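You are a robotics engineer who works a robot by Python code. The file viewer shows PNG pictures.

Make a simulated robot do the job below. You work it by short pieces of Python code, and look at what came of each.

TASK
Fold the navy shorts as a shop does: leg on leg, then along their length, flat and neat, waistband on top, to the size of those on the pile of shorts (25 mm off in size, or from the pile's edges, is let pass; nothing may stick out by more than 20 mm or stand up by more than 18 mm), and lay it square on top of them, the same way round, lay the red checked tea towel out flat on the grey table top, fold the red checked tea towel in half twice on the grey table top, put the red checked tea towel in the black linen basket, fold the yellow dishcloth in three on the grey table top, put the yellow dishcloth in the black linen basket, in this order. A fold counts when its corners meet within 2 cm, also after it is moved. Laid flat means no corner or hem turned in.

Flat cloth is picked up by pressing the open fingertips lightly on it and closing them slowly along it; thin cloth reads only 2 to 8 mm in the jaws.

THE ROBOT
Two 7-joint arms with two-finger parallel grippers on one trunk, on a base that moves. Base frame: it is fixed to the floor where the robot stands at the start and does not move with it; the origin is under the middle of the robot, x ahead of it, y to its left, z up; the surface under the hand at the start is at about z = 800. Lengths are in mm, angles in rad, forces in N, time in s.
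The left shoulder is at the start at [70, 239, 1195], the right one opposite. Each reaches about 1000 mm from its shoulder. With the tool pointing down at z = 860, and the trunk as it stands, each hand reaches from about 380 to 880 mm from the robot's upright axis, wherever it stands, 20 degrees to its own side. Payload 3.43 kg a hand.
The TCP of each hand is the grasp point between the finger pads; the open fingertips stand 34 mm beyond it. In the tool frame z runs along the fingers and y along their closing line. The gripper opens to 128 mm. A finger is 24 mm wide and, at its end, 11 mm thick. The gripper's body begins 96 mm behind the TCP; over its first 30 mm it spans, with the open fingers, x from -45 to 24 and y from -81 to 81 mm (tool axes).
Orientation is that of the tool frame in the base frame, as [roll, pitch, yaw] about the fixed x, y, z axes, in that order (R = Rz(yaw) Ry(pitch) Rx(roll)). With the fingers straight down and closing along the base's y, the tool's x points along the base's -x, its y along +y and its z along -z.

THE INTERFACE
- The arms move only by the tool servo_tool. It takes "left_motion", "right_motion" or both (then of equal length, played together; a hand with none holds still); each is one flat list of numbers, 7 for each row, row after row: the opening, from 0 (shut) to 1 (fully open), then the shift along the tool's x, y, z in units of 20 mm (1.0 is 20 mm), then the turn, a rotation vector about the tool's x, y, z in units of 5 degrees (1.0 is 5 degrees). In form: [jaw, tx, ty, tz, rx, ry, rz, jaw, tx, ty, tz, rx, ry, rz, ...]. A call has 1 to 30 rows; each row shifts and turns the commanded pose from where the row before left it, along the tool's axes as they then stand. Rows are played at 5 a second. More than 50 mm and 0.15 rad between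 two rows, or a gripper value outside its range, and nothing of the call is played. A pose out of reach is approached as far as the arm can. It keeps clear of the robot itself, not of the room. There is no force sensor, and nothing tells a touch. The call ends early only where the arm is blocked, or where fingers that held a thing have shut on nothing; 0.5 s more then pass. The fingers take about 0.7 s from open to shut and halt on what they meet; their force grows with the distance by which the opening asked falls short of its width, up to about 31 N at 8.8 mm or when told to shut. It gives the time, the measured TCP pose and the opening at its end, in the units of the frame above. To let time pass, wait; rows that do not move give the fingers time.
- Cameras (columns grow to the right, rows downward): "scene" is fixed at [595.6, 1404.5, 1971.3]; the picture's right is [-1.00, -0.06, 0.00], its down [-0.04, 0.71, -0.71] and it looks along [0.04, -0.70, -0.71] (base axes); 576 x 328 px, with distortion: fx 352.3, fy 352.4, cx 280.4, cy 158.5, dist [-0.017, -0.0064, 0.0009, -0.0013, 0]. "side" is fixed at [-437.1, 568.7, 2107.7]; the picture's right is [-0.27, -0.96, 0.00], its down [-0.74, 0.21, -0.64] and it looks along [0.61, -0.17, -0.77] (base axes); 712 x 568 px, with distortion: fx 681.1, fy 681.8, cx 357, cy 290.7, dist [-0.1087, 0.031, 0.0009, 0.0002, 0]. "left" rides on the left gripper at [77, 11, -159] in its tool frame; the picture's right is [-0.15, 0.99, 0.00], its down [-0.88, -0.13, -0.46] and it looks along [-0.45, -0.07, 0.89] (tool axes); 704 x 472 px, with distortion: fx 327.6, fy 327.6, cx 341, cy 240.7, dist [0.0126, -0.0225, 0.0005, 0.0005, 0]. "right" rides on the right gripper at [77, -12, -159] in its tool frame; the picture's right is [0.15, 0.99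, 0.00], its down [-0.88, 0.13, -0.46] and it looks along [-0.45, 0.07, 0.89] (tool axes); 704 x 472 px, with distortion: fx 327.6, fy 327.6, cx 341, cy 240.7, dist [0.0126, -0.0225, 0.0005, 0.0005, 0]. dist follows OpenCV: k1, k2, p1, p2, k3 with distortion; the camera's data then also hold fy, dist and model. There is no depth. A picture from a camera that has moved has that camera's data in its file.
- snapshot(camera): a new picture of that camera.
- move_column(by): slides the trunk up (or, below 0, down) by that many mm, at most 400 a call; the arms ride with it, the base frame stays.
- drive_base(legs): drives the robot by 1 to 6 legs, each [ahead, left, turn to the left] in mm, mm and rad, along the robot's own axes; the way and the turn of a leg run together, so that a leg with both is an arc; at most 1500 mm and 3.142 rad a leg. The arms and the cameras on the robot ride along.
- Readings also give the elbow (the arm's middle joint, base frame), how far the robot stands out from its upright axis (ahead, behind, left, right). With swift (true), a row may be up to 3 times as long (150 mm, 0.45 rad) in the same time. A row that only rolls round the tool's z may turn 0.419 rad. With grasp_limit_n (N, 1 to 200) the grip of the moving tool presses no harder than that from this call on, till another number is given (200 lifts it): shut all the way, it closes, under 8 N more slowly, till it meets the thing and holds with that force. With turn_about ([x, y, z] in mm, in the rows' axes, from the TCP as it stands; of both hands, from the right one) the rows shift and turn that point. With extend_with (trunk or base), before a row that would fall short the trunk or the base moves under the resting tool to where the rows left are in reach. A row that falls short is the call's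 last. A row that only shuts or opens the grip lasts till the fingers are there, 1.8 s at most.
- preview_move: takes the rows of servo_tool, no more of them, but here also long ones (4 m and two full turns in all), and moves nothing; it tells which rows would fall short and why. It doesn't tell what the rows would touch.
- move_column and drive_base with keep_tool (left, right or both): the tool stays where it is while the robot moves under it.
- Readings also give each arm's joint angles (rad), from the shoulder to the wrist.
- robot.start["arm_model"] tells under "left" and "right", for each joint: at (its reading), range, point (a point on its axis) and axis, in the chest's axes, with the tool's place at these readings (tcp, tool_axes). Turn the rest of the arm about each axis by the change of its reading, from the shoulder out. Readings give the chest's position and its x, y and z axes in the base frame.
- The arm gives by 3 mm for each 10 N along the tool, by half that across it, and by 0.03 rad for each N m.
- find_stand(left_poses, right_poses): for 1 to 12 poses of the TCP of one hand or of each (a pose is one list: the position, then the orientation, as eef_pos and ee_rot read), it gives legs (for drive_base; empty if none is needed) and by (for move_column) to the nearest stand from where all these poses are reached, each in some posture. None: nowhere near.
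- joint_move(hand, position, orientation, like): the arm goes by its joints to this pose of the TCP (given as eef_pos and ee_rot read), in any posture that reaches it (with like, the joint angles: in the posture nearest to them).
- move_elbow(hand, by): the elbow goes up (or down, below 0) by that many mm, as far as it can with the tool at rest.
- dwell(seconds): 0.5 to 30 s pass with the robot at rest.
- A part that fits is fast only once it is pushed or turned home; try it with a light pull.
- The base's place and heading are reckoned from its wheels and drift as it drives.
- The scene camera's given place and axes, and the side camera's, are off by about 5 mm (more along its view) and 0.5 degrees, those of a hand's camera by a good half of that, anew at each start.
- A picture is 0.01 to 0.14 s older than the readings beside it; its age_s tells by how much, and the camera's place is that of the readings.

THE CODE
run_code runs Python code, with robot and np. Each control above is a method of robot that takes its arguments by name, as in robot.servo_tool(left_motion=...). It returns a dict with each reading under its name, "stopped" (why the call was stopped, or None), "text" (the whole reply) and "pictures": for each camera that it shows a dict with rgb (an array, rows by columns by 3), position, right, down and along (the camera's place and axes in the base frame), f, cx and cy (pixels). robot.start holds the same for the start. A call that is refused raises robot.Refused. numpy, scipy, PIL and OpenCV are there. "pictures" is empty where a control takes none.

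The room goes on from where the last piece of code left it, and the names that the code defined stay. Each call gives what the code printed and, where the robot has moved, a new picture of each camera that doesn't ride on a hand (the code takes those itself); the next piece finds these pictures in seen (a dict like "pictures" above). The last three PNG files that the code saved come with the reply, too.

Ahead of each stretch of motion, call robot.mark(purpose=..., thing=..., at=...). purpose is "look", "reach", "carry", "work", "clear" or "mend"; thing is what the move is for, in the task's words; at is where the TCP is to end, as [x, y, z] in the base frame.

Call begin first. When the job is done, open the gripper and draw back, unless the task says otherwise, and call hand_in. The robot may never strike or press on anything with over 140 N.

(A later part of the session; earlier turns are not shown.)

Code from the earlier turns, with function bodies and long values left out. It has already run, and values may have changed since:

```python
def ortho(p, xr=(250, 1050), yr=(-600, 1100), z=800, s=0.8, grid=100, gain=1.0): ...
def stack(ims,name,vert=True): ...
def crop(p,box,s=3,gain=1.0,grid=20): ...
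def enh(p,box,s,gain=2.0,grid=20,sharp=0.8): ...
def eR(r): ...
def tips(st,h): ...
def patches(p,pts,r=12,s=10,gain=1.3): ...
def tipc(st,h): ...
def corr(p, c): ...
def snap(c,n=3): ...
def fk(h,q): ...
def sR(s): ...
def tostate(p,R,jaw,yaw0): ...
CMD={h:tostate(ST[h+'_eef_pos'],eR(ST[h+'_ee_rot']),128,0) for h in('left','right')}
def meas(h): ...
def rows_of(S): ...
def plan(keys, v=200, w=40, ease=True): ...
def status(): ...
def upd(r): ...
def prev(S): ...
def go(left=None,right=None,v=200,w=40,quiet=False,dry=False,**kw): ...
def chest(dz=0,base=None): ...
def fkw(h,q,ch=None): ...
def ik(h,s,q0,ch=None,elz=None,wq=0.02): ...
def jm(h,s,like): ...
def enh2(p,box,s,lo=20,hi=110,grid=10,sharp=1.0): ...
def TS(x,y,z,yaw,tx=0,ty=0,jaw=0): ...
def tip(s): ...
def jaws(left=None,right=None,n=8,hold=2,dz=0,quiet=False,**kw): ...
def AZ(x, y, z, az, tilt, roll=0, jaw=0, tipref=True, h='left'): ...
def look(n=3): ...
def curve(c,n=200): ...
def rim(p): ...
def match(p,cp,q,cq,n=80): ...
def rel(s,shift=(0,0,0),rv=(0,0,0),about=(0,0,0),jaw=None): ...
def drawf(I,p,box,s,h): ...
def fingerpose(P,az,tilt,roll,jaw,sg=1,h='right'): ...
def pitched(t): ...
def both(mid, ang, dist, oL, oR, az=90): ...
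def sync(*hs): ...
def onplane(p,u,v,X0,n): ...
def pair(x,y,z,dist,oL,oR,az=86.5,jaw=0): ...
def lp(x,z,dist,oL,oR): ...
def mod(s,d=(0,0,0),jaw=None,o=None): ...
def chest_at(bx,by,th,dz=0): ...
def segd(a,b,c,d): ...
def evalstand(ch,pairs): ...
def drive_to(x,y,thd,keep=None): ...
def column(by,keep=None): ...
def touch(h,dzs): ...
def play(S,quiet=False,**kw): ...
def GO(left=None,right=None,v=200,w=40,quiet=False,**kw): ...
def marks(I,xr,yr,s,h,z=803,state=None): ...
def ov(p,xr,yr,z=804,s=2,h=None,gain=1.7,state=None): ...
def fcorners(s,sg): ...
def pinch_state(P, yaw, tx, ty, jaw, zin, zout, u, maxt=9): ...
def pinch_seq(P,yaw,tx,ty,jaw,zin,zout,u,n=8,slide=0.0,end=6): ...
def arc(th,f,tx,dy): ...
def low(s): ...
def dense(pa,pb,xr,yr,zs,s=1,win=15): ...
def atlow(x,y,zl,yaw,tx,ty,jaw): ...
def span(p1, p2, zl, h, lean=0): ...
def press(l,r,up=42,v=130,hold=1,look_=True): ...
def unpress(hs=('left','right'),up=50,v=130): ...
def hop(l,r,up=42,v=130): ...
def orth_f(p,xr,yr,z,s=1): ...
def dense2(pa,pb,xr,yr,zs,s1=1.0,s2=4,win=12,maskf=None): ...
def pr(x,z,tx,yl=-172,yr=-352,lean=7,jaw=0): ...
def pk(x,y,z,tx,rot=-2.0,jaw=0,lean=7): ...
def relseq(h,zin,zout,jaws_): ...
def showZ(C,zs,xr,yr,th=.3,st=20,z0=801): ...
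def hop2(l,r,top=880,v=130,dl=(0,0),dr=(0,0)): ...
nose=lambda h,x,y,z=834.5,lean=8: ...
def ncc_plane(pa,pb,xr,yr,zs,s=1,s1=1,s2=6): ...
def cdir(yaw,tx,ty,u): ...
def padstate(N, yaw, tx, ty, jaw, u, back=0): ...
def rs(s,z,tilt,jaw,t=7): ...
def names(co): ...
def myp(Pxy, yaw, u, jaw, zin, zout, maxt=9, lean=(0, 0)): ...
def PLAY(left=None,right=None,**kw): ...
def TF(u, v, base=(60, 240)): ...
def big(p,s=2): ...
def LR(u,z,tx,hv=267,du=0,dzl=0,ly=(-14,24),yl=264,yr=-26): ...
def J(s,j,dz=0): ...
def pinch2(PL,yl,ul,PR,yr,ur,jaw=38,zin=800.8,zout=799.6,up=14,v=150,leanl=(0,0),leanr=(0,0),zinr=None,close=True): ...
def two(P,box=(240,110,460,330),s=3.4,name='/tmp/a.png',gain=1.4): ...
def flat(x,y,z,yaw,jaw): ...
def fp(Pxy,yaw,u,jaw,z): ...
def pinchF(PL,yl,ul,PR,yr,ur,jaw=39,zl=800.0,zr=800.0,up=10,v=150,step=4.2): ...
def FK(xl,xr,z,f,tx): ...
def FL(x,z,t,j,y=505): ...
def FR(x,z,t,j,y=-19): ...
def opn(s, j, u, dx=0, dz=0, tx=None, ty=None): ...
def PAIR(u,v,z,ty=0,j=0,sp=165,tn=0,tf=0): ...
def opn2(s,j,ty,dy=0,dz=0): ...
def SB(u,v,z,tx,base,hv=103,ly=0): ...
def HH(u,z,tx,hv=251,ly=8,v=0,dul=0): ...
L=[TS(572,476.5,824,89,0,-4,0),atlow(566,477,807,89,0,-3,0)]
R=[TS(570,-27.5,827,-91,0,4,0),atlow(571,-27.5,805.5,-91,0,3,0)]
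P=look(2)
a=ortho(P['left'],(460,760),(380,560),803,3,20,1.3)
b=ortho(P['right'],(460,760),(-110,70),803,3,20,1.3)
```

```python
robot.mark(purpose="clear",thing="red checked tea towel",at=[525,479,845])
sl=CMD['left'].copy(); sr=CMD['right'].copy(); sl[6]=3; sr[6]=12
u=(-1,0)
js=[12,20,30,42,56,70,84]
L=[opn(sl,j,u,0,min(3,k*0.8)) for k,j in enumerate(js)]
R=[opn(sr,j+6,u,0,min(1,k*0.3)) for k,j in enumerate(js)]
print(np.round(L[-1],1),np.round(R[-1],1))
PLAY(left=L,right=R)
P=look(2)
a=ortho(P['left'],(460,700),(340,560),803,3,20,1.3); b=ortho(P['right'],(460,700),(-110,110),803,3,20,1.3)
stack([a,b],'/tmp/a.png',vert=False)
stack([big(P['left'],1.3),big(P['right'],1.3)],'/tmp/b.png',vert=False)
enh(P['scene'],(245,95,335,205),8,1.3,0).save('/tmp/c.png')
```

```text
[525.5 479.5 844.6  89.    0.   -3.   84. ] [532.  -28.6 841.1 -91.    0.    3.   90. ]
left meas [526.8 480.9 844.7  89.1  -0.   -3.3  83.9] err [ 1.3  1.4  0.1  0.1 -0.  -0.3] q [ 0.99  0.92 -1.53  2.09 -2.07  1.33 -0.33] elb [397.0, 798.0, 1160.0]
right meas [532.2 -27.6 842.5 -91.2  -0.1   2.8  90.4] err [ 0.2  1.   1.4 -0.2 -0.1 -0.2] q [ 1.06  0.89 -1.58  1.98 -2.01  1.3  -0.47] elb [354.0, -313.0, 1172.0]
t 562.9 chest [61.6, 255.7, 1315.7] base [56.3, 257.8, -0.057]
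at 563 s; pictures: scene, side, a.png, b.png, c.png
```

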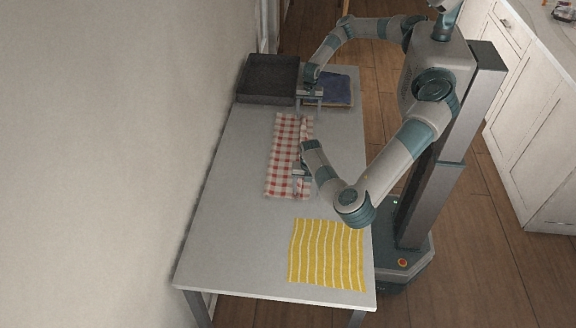

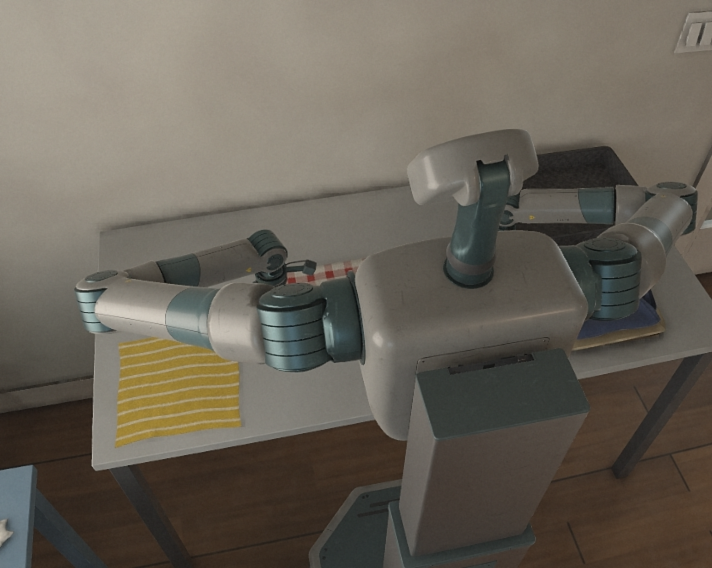

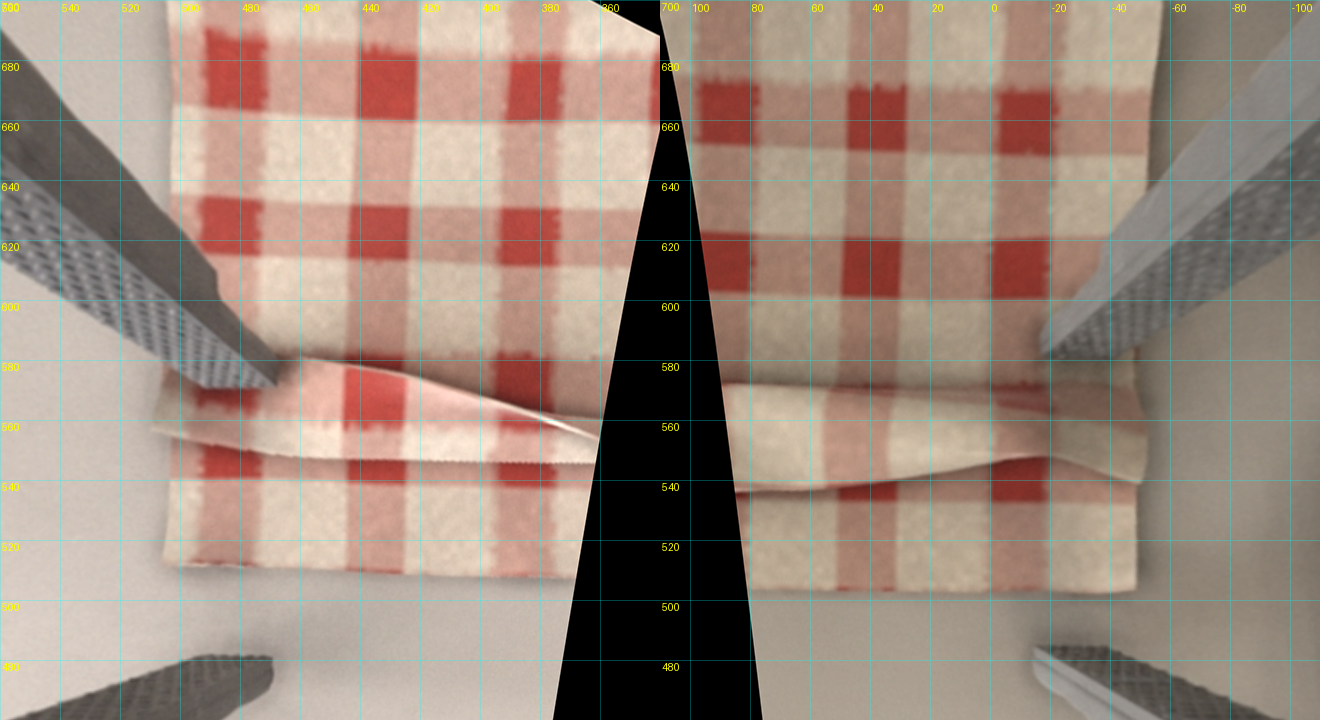

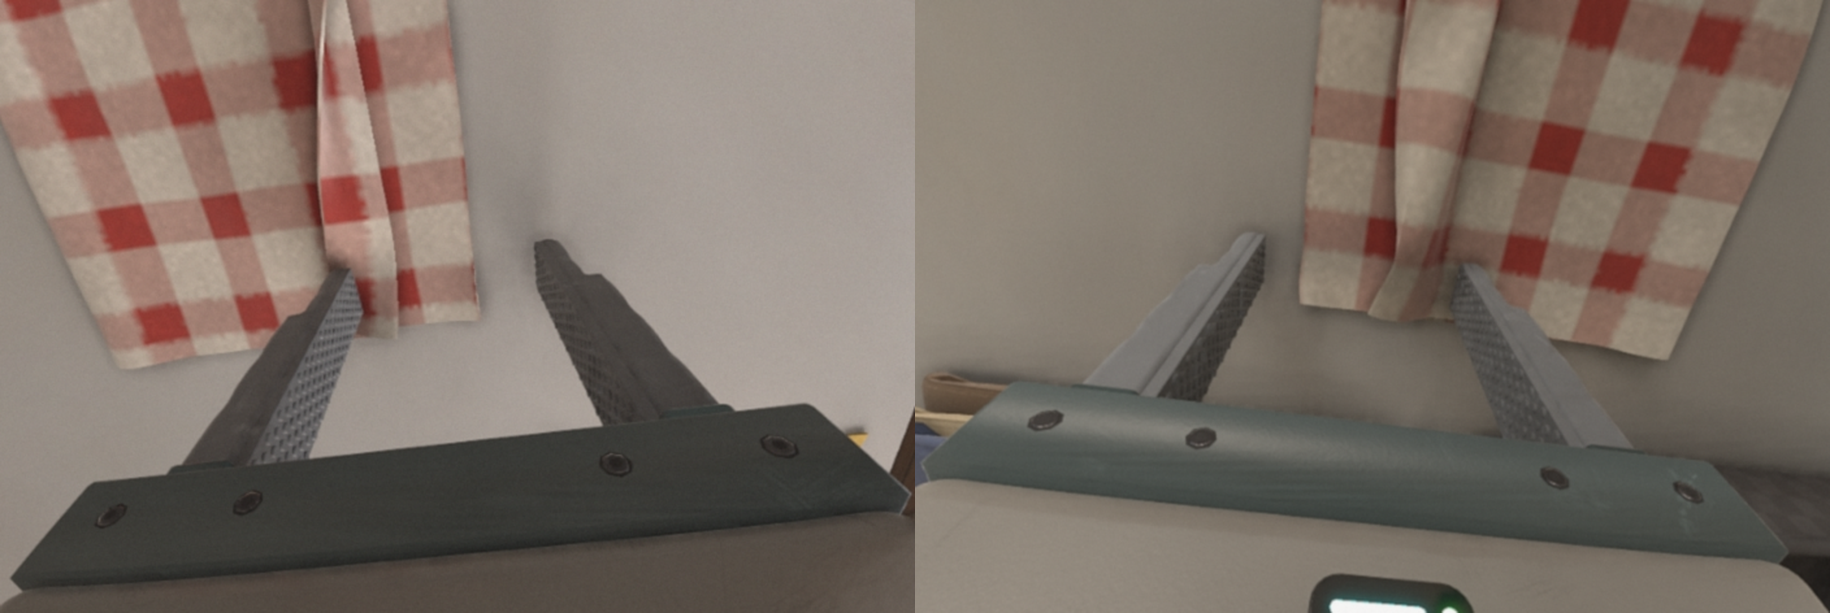

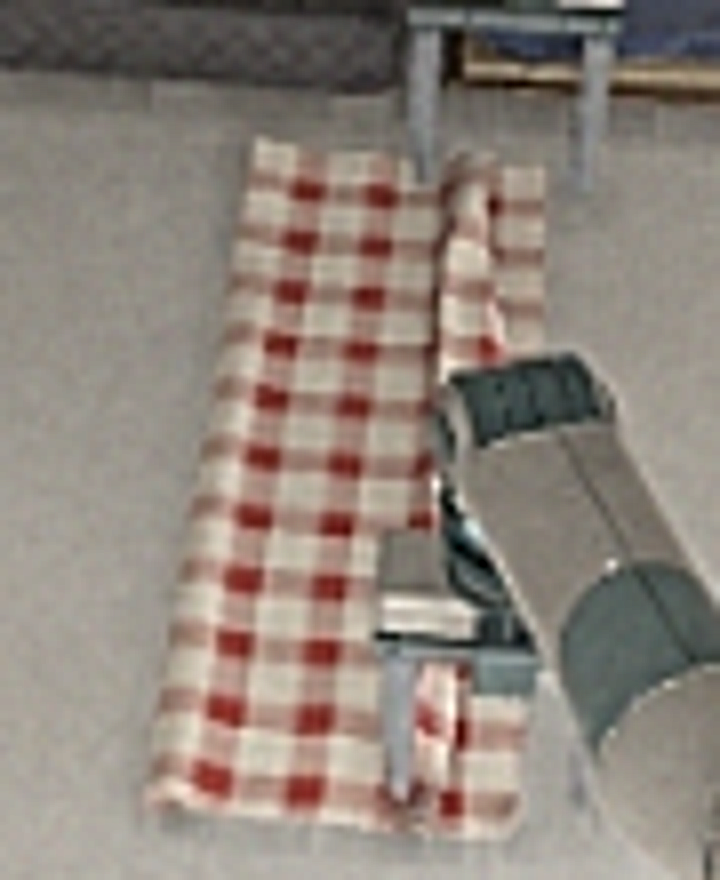

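```python
P=look(4)
stack([enh(P['left'],(220,0,400,280),3.6,1.5,20),enh(P['right'],(290,0,470,280),3.6,1.7,20)],'/tmp/a.png',vert=False)
stack([enh(P['scene'],(290,105,325,150),18,1.3,5),enh(P['scene'],(285,168,320,205),18,1.3,5)],'/tmp/b.png',vert=False)
print(P['left']['position'],P['right']['position'])
```

```text
[ 514.32  411.07 1002.9 ] [ 522.57   41.18 1004.08]
at 563 s; pictures: a.png, b.png
```

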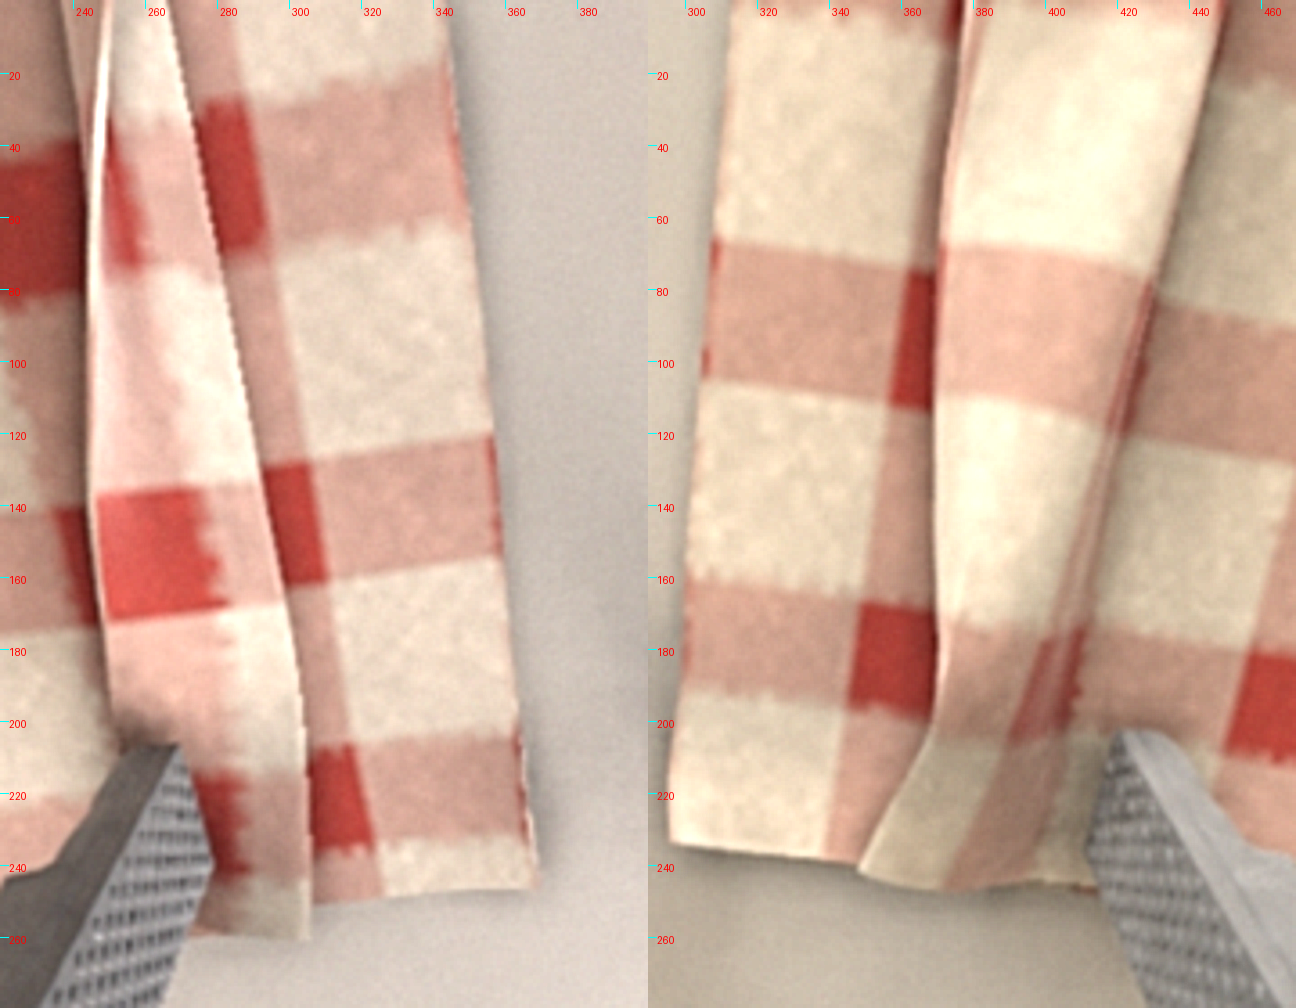

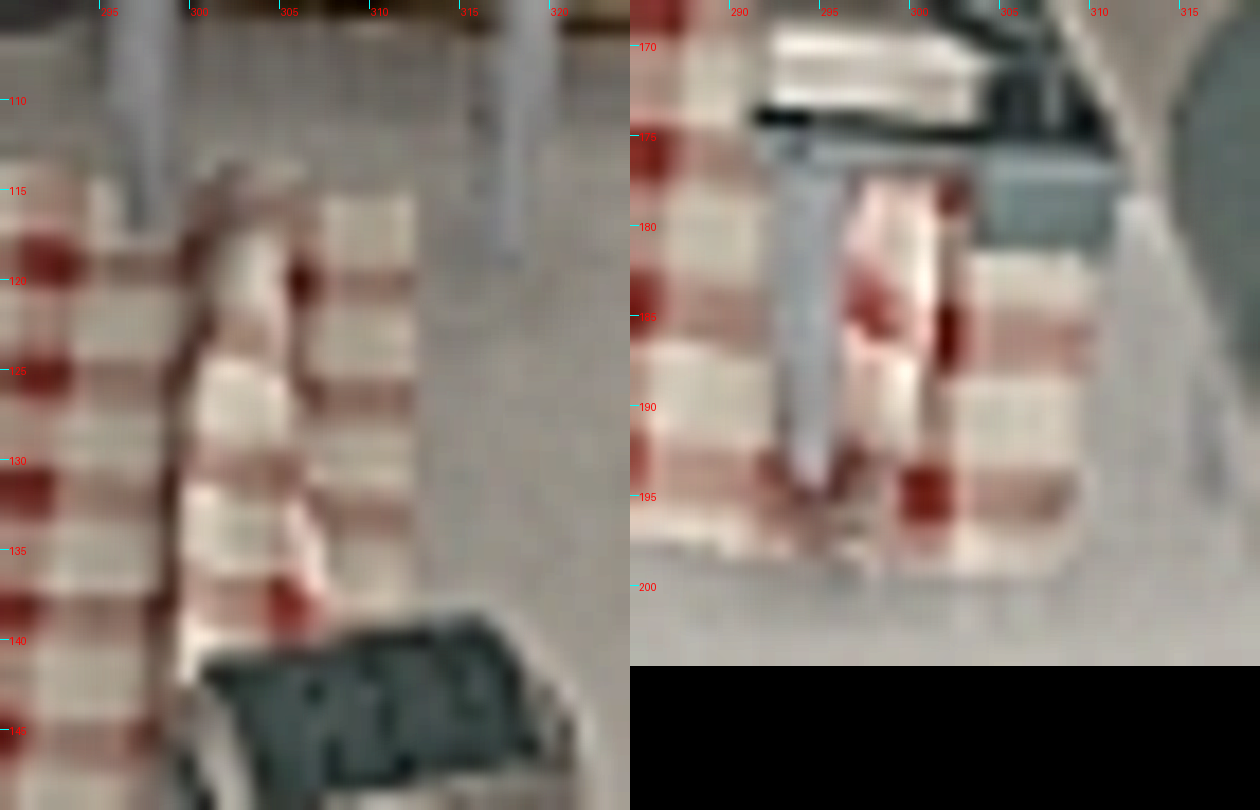

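```python
robot.mark(purpose="mend",thing="red checked tea towel",at=[592,-28,865])
sl=CMD['left'].copy(); sr=CMD['right'].copy(); u=(-1,0)
js=[70,52,38,28,20,13,7,2]
R=[opn(sr,j,u,0,min(3,k*1.5)) for k,j in enumerate(js)]
R.append(J(R[-1],0))
L=[sl+np.array([min(k+1,4)*2.5,0,min(k+1,6)*5,0,0,0,0]) for k in range(len(R))]
PLAY(left=L,right=R)
GO(right=[TS(578,-27.5,826,-91,-8,3,0),TS(580,-27.5,838,-91,-30,3,0)],v=60,w=35)
P=look(3)
stack([enh(P['left'],(180,0,400,300),3.2,1.5,20),enh(P['right'],(250,0,470,300),3.2,1.7,20)],'/tmp/a.png',vert=False)
enh(P['scene'],(245,95,335,205),8,1.3,0).save('/tmp/c.png')
```

```text
left meas [537.  481.1 874.4  89.1  -0.1  -3.3  83.9] err [ 1.5  1.6 -0.2  0.1 -0.1 -0.3] q [ 1.03  0.93 -1.5   2.1  -2.01  1.37 -0.34] elb [403.0, 800.0, 1174.0]
right meas [575.8 -28.4 845.4 -91.1  -0.3   3.    2.9] err [-0.2  1.   1.3 -0.1 -0.3 -0. ] q [ 1.1   0.84 -1.57  1.85 -1.95  1.28 -0.55] elb [375.0, -298.0, 1177.0]
t 565.1 chest [61.9, 255.8, 1316.4] base [56.3, 257.8, -0.057]
left meas [537.3 481.3 874.2  89.1  -0.1  -3.4  83.9] err [ 1.8  1.8 -0.4  0.1 -0.1 -0.4] q [ 1.03  0.93 -1.5   2.11 -2.01  1.37 -0.34] elb [403.0, 801.0, 1174.0]
right meas [597.2 -27.9 868.  -91.3 -29.9   2.9   2.9] err [ 0.2  1.3  0.6 -0.3  0.1 -0.1] q [ 1.18  0.6  -1.56  1.33 -1.47  1.66 -0.88] elb [445.0, -223.0, 1177.0]
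t 566.7 chest [63.0, 256.2, 1316.3] base [56.4, 257.8, -0.057]
at 567 s; pictures: scene, side, a.png, c.png
```

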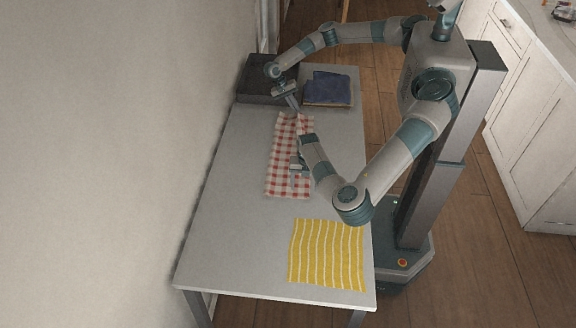

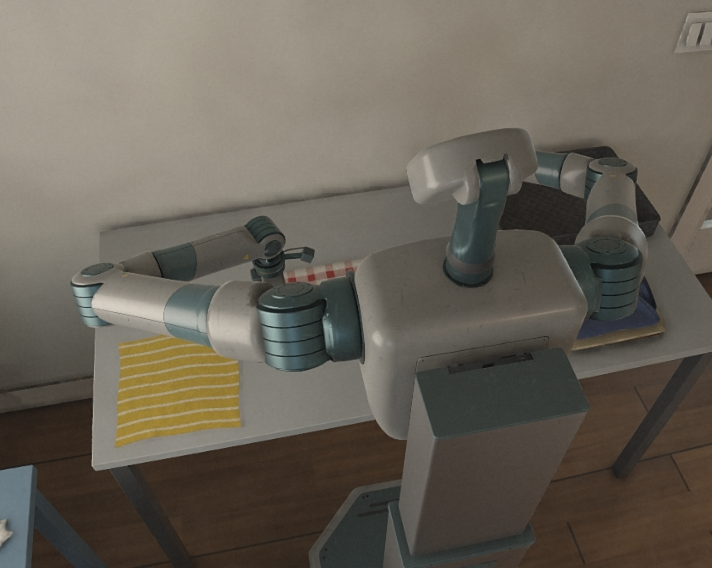

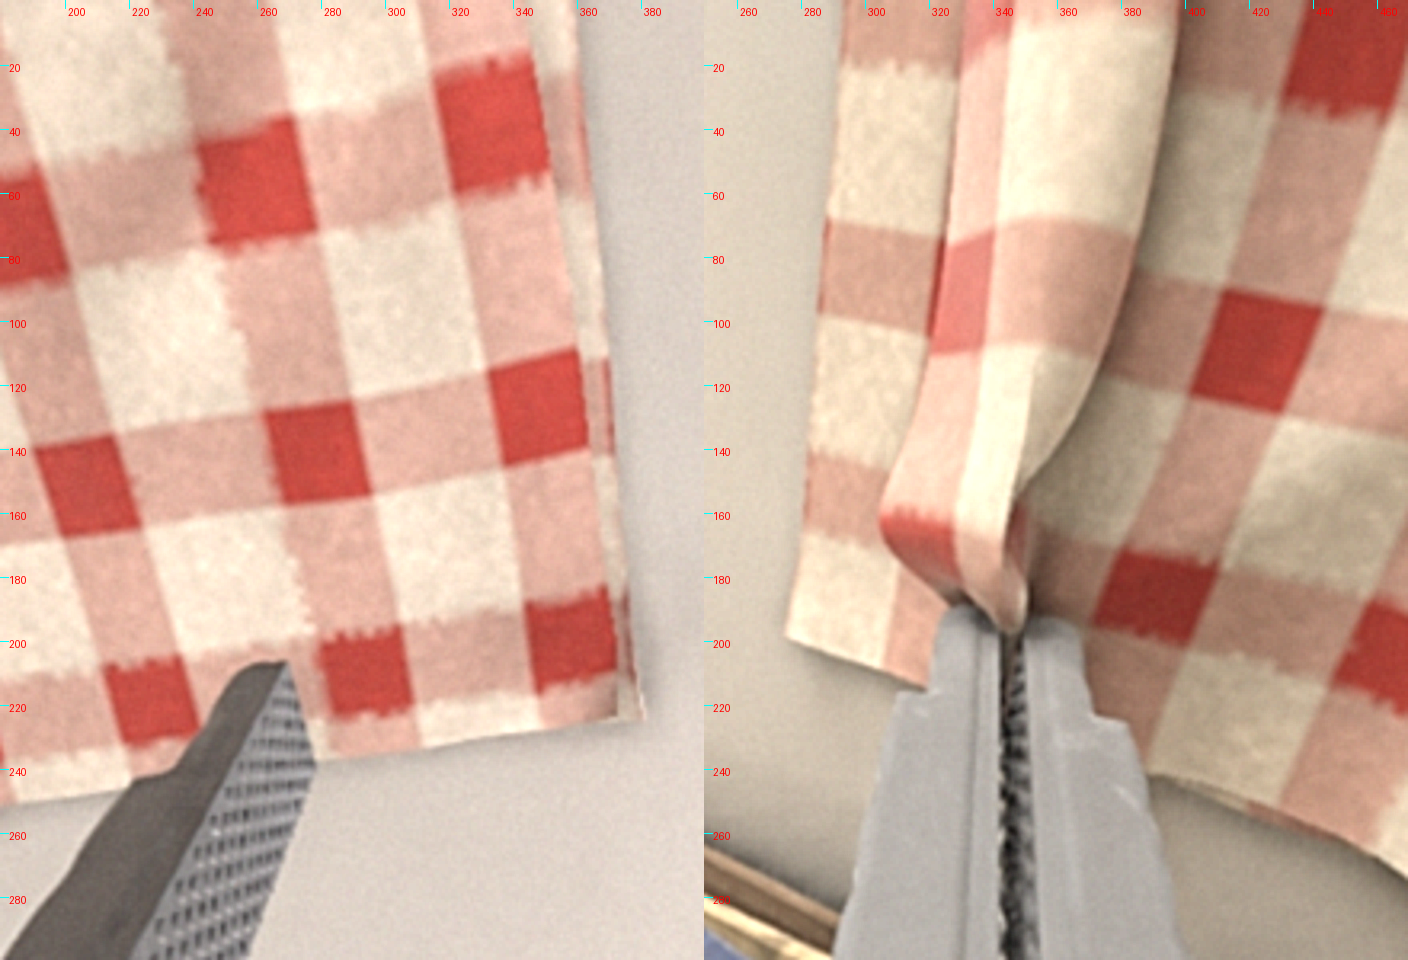

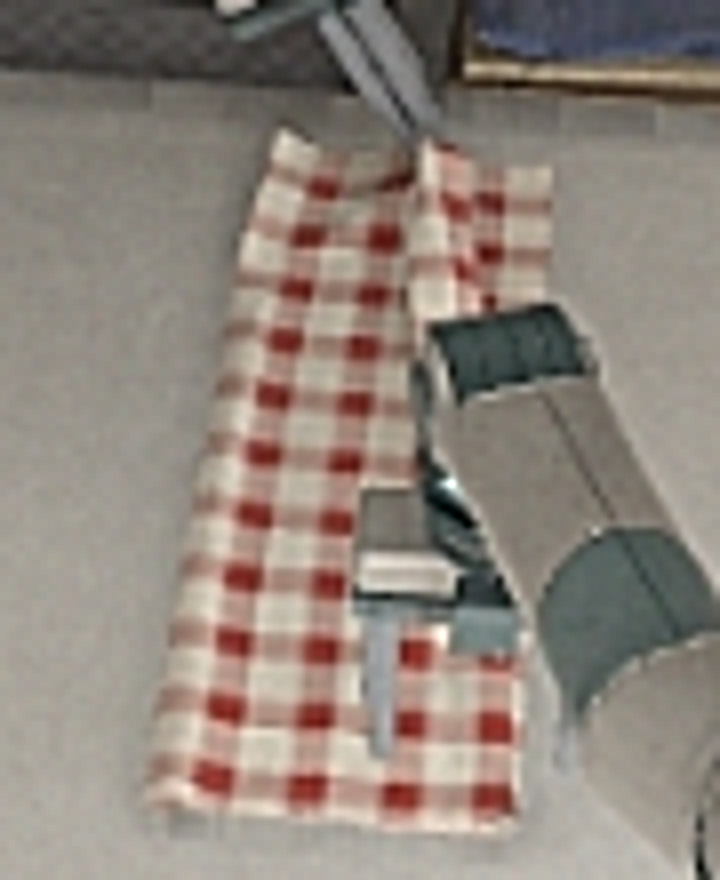

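```python
robot.mark(purpose="work",thing="red checked tea towel",at=[560,-28,868])
s=TS(574,-27.5,826,-91,-28,3,0)
s1=s.copy(); s1[6]=3
c=cdir(-91,-28,3,(-1,0)); N=tip(s1)-c*1.5
R=[TS(577,-27.5,832,-91,-29,3,0),s]+[padstate(N,-91,-28,3,j,(-1,0)) for j in (12,28,46,62)]
print([round(low(r),1) for r in R])
PLAY(right=R)
P=look(3)
stack([enh(P['right'],(230,0,490,300),3.2,1.7,20),enh(P['scene'],(245,95,335,205),8,1.3,0)],'/tmp/a.png',vert=False)
```

```text
[np.float64(825.4), np.float64(819.6), np.float64(818.9), np.float64(818.9), np.float64(818.9), np.float64(818.9)]
left meas [536.8 481.3 874.6  89.1  -0.1  -3.4  83.9] err [ 1.3  1.8 -0.   0.1 -0.1 -0.4] q [ 1.03  0.93 -1.5   2.1  -2.01  1.37 -0.34] elb [402.0, 801.0, 1174.0]
right meas [564.1 -27.9 870.4 -91.2 -27.9   2.8  62.3] err [ 0.2  1.2  0.6 -0.2  0.1 -0.2] q [ 1.17  0.68 -1.56  1.5  -1.5   1.62 -0.79] elb [424.0, -250.0, 1178.0]
t 568.5 chest [62.3, 255.8, 1316.3] base [56.3, 257.8, -0.057]
at 569 s; pictures: scene, side, a.png
```

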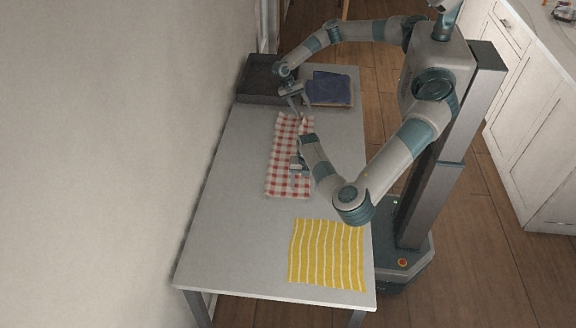

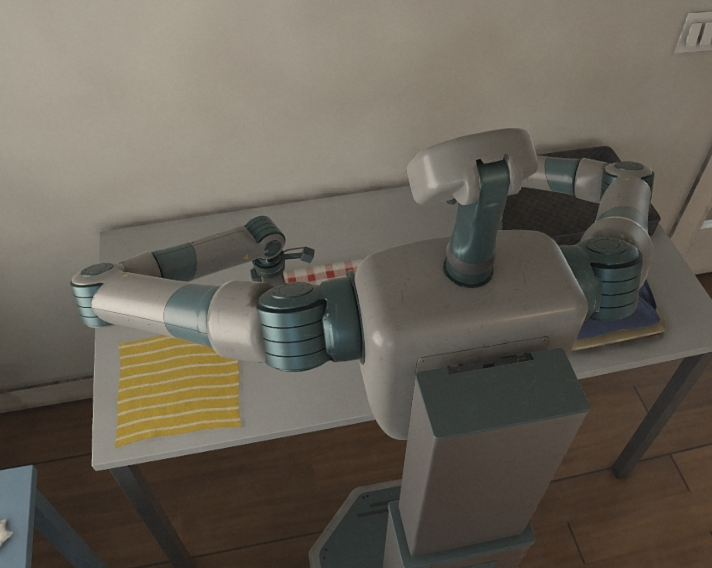

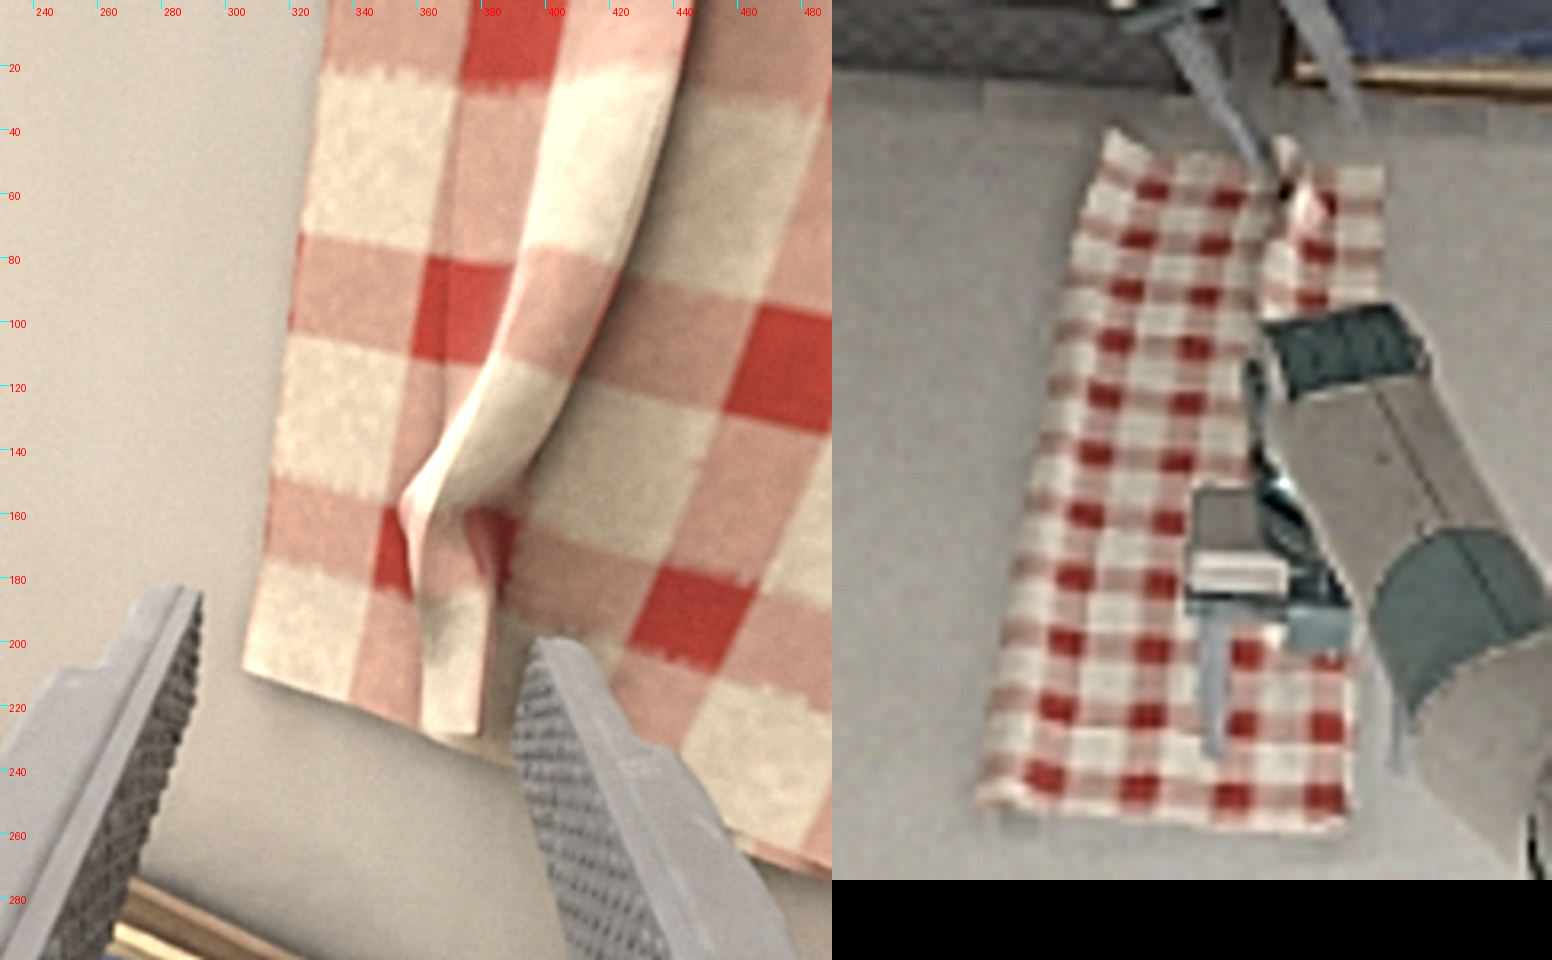

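```python
robot.mark(purpose="reach",thing="red checked tea towel",at=[530,-12,880])
GO(right=[TS(548,-24,856,-91,-18,3,55),TS(522,-16,848,-91,0,3,40)],v=90,w=40)
P=look(3)
stack([enh(P['right'],(230,0,490,300),3.2,1.7,20),enh(P['scene'],(270,100,330,160),14,1.3,0)],'/tmp/a.png',vert=False)
ortho(P['right'],(470,670),(-90,150),803,4,20,1.4).save('/tmp/b.png')
print(P['right']['position'])
```

```text
left meas [537.  481.1 874.5  89.1  -0.1  -3.4  83.9] err [ 1.5  1.6 -0.1  0.1 -0.1 -0.4] q [ 1.03  0.93 -1.5   2.1  -2.01  1.37 -0.34] elb [403.0, 800.0, 1174.0]
right meas [522.  -16.8 883.  -91.   -0.    2.8  39.2] err [ 0.   1.   1.  -0.  -0.  -0.2] q [ 1.13  0.9  -1.59  2.08 -1.97  1.35 -0.4 ] elb [359.0, -318.0, 1193.0]
t 570.3 chest [62.0, 255.8, 1316.0] base [56.4, 257.8, -0.057]
[ 511.78   52.08 1044.68]
at 570 s; pictures: scene, side, a.png, b.png
```

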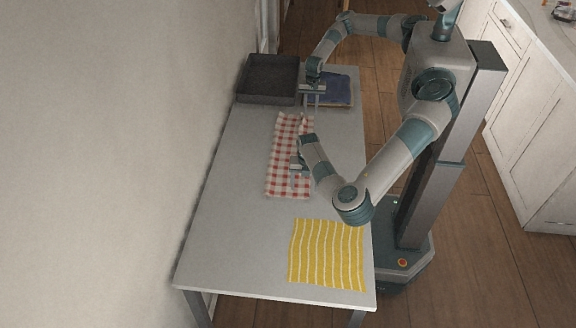

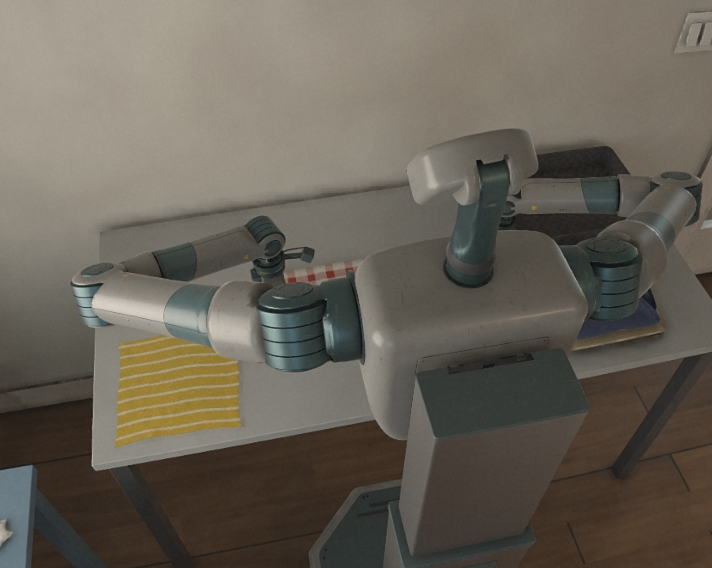

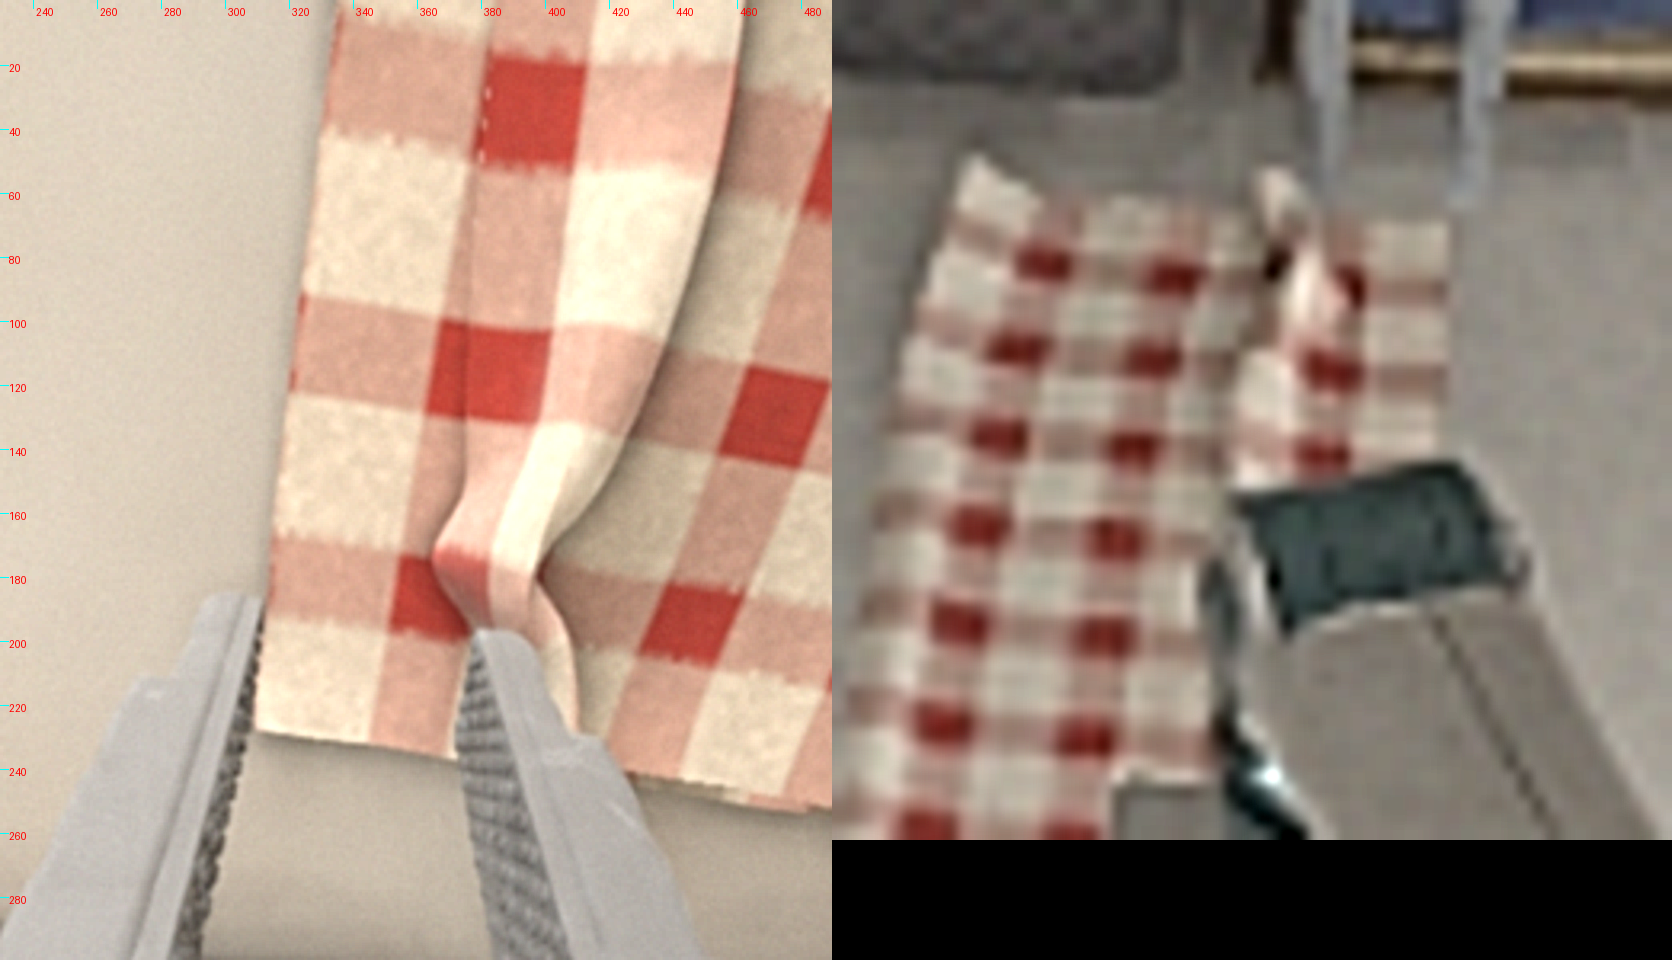

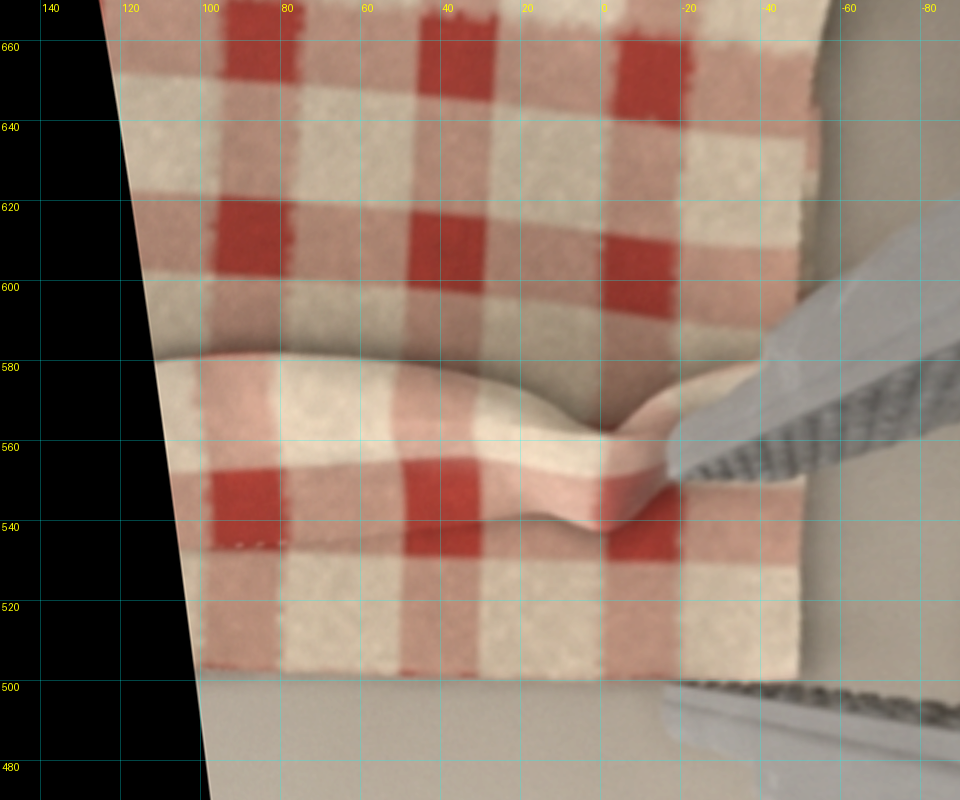

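```python
robot.mark(purpose="work",thing="red checked tea towel",at=[500,26,850])
def fing(x,y,zl,tx=-8,j=40,yaw=-91,ty=0,u=(-1,0)):
    s=padstate((x,y,820),yaw,tx,ty,j,u); s[2]+=zl-low(s); return s
GO(right=[fing(553,24,836),fing(551,27,814)],v=90,w=40,quiet=True)
PLAY(right=[fing(550,27,808),fing(547,27,805),fing(541,27,804.0),fing(534,27,803.6),fing(527,27,803.6),fing(520,27,803.6),fing(515,27,804),fing(513,27,810),fing(512,27,822)])
P=look(3)
stack([enh(P['right'],(230,0,490,340),3,1.7,20),enh(P['scene'],(270,100,330,160),14,1.3,0)],'/tmp/a.png',vert=False)
ortho(P['right'],(470,670),(-90,150),803,4,20,1.4).save('/tmp/b.png')
```

```text
left meas [536.9 481.4 874.5  89.1  -0.1  -3.4  83.9] err [ 1.4  1.9 -0.1  0.1 -0.1 -0.4] q [ 1.03  0.93 -1.5   2.1  -2.01  1.37 -0.34] elb [403.0, 801.0, 1174.0]
right meas [496.8  28.7 861.2 -91.2  -8.1   0.1  39.2] err [-0.1  1.4  1.  -0.2 -0.1  0.1] q [ 1.11  0.76 -1.61  2.02 -1.9   1.45 -0.32] elb [395.0, -275.0, 1167.0]
t 573.9 chest [62.0, 256.0, 1316.0] base [56.3, 257.8, -0.057]
at 574 s; pictures: scene, side, a.png, b.png
```

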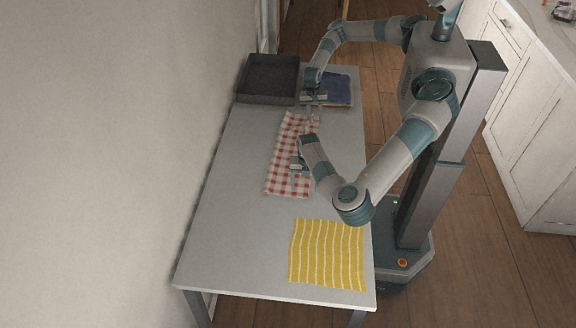

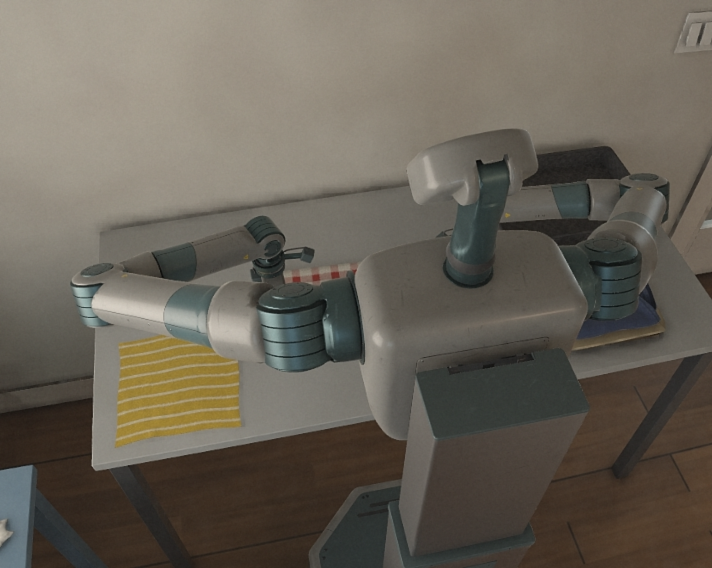

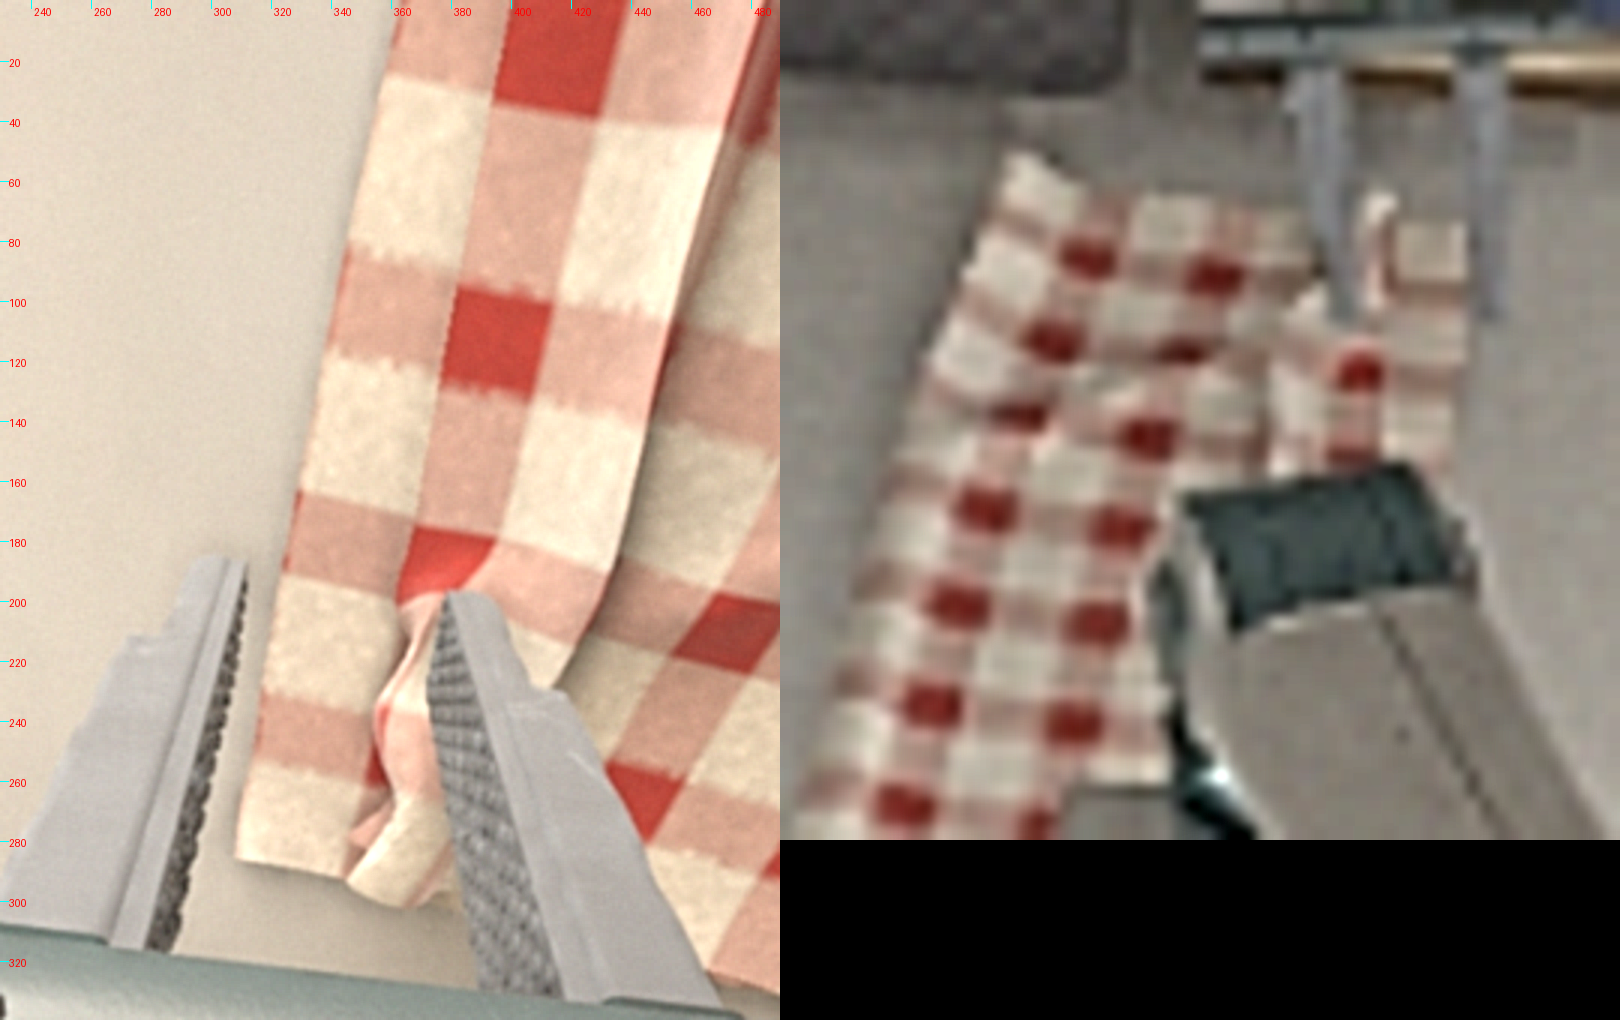

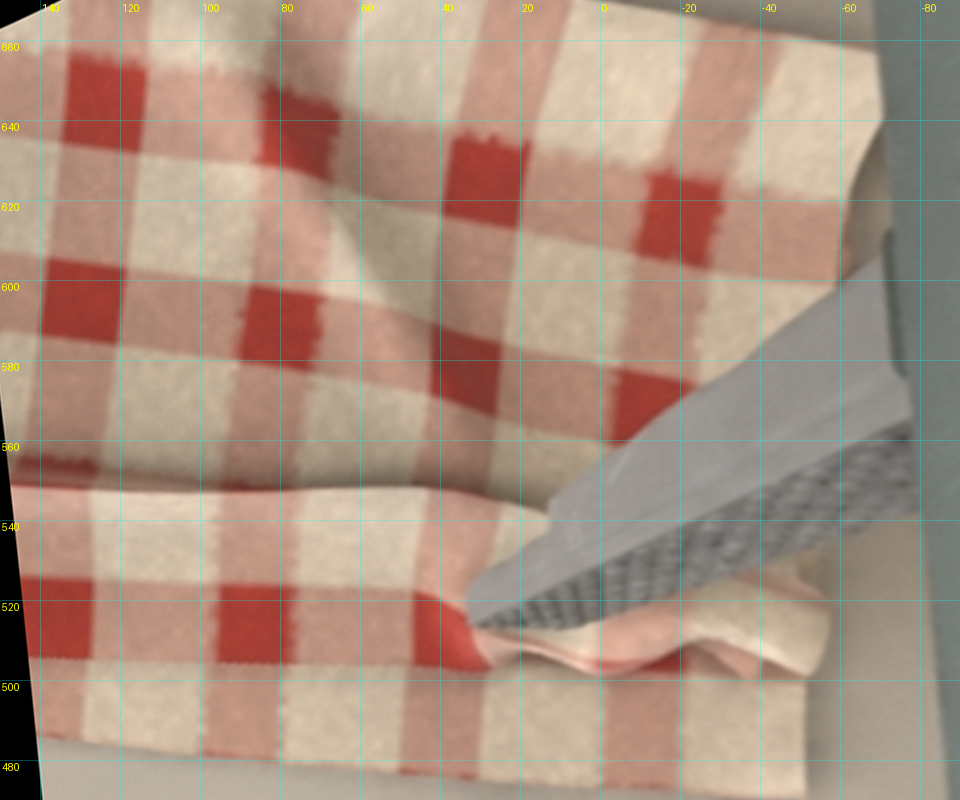

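```python
robot.mark(purpose="mend",thing="red checked tea towel",at=[450,0,885])
GO(right=[fing(516,27,845),TS(462,0,852,-91,12,3,40)],v=90,w=40)
P=look(3)
stack([enh(P['right'],(300,0,560,340),3,1.7,20),enh(P['scene'],(270,100,330,160),14,1.3,0)],'/tmp/a.png',vert=False)
ortho(P['right'],(450,690),(-90,150),803,4,20,1.4).save('/tmp/b.png')
print(P['right']['position'])
```

```text
left meas [537.2 481.2 874.3  89.1  -0.3  -3.3  83.9] err [ 1.7  1.7 -0.3  0.1 -0.3 -0.3] q [ 1.03  0.93 -1.5   2.1  -2.01  1.37 -0.34] elb [402.9, 800.0, 1174.0]
right meas [455.8  -0.5 885.8 -91.1  12.1   3.   39.2] err [ 0.9  1.3  0.6 -0.1  0.1 -0. ] q [ 1.03  0.98 -1.64  2.39 -2.37  1.37 -0.11] elb [322.0, -336.0, 1177.0]
t 575.6 chest [61.8, 255.7, 1316.3] base [56.3, 257.8, -0.057]
[ 412.32   67.88 1041.95]
at 576 s; pictures: scene, side, a.png, b.png
```

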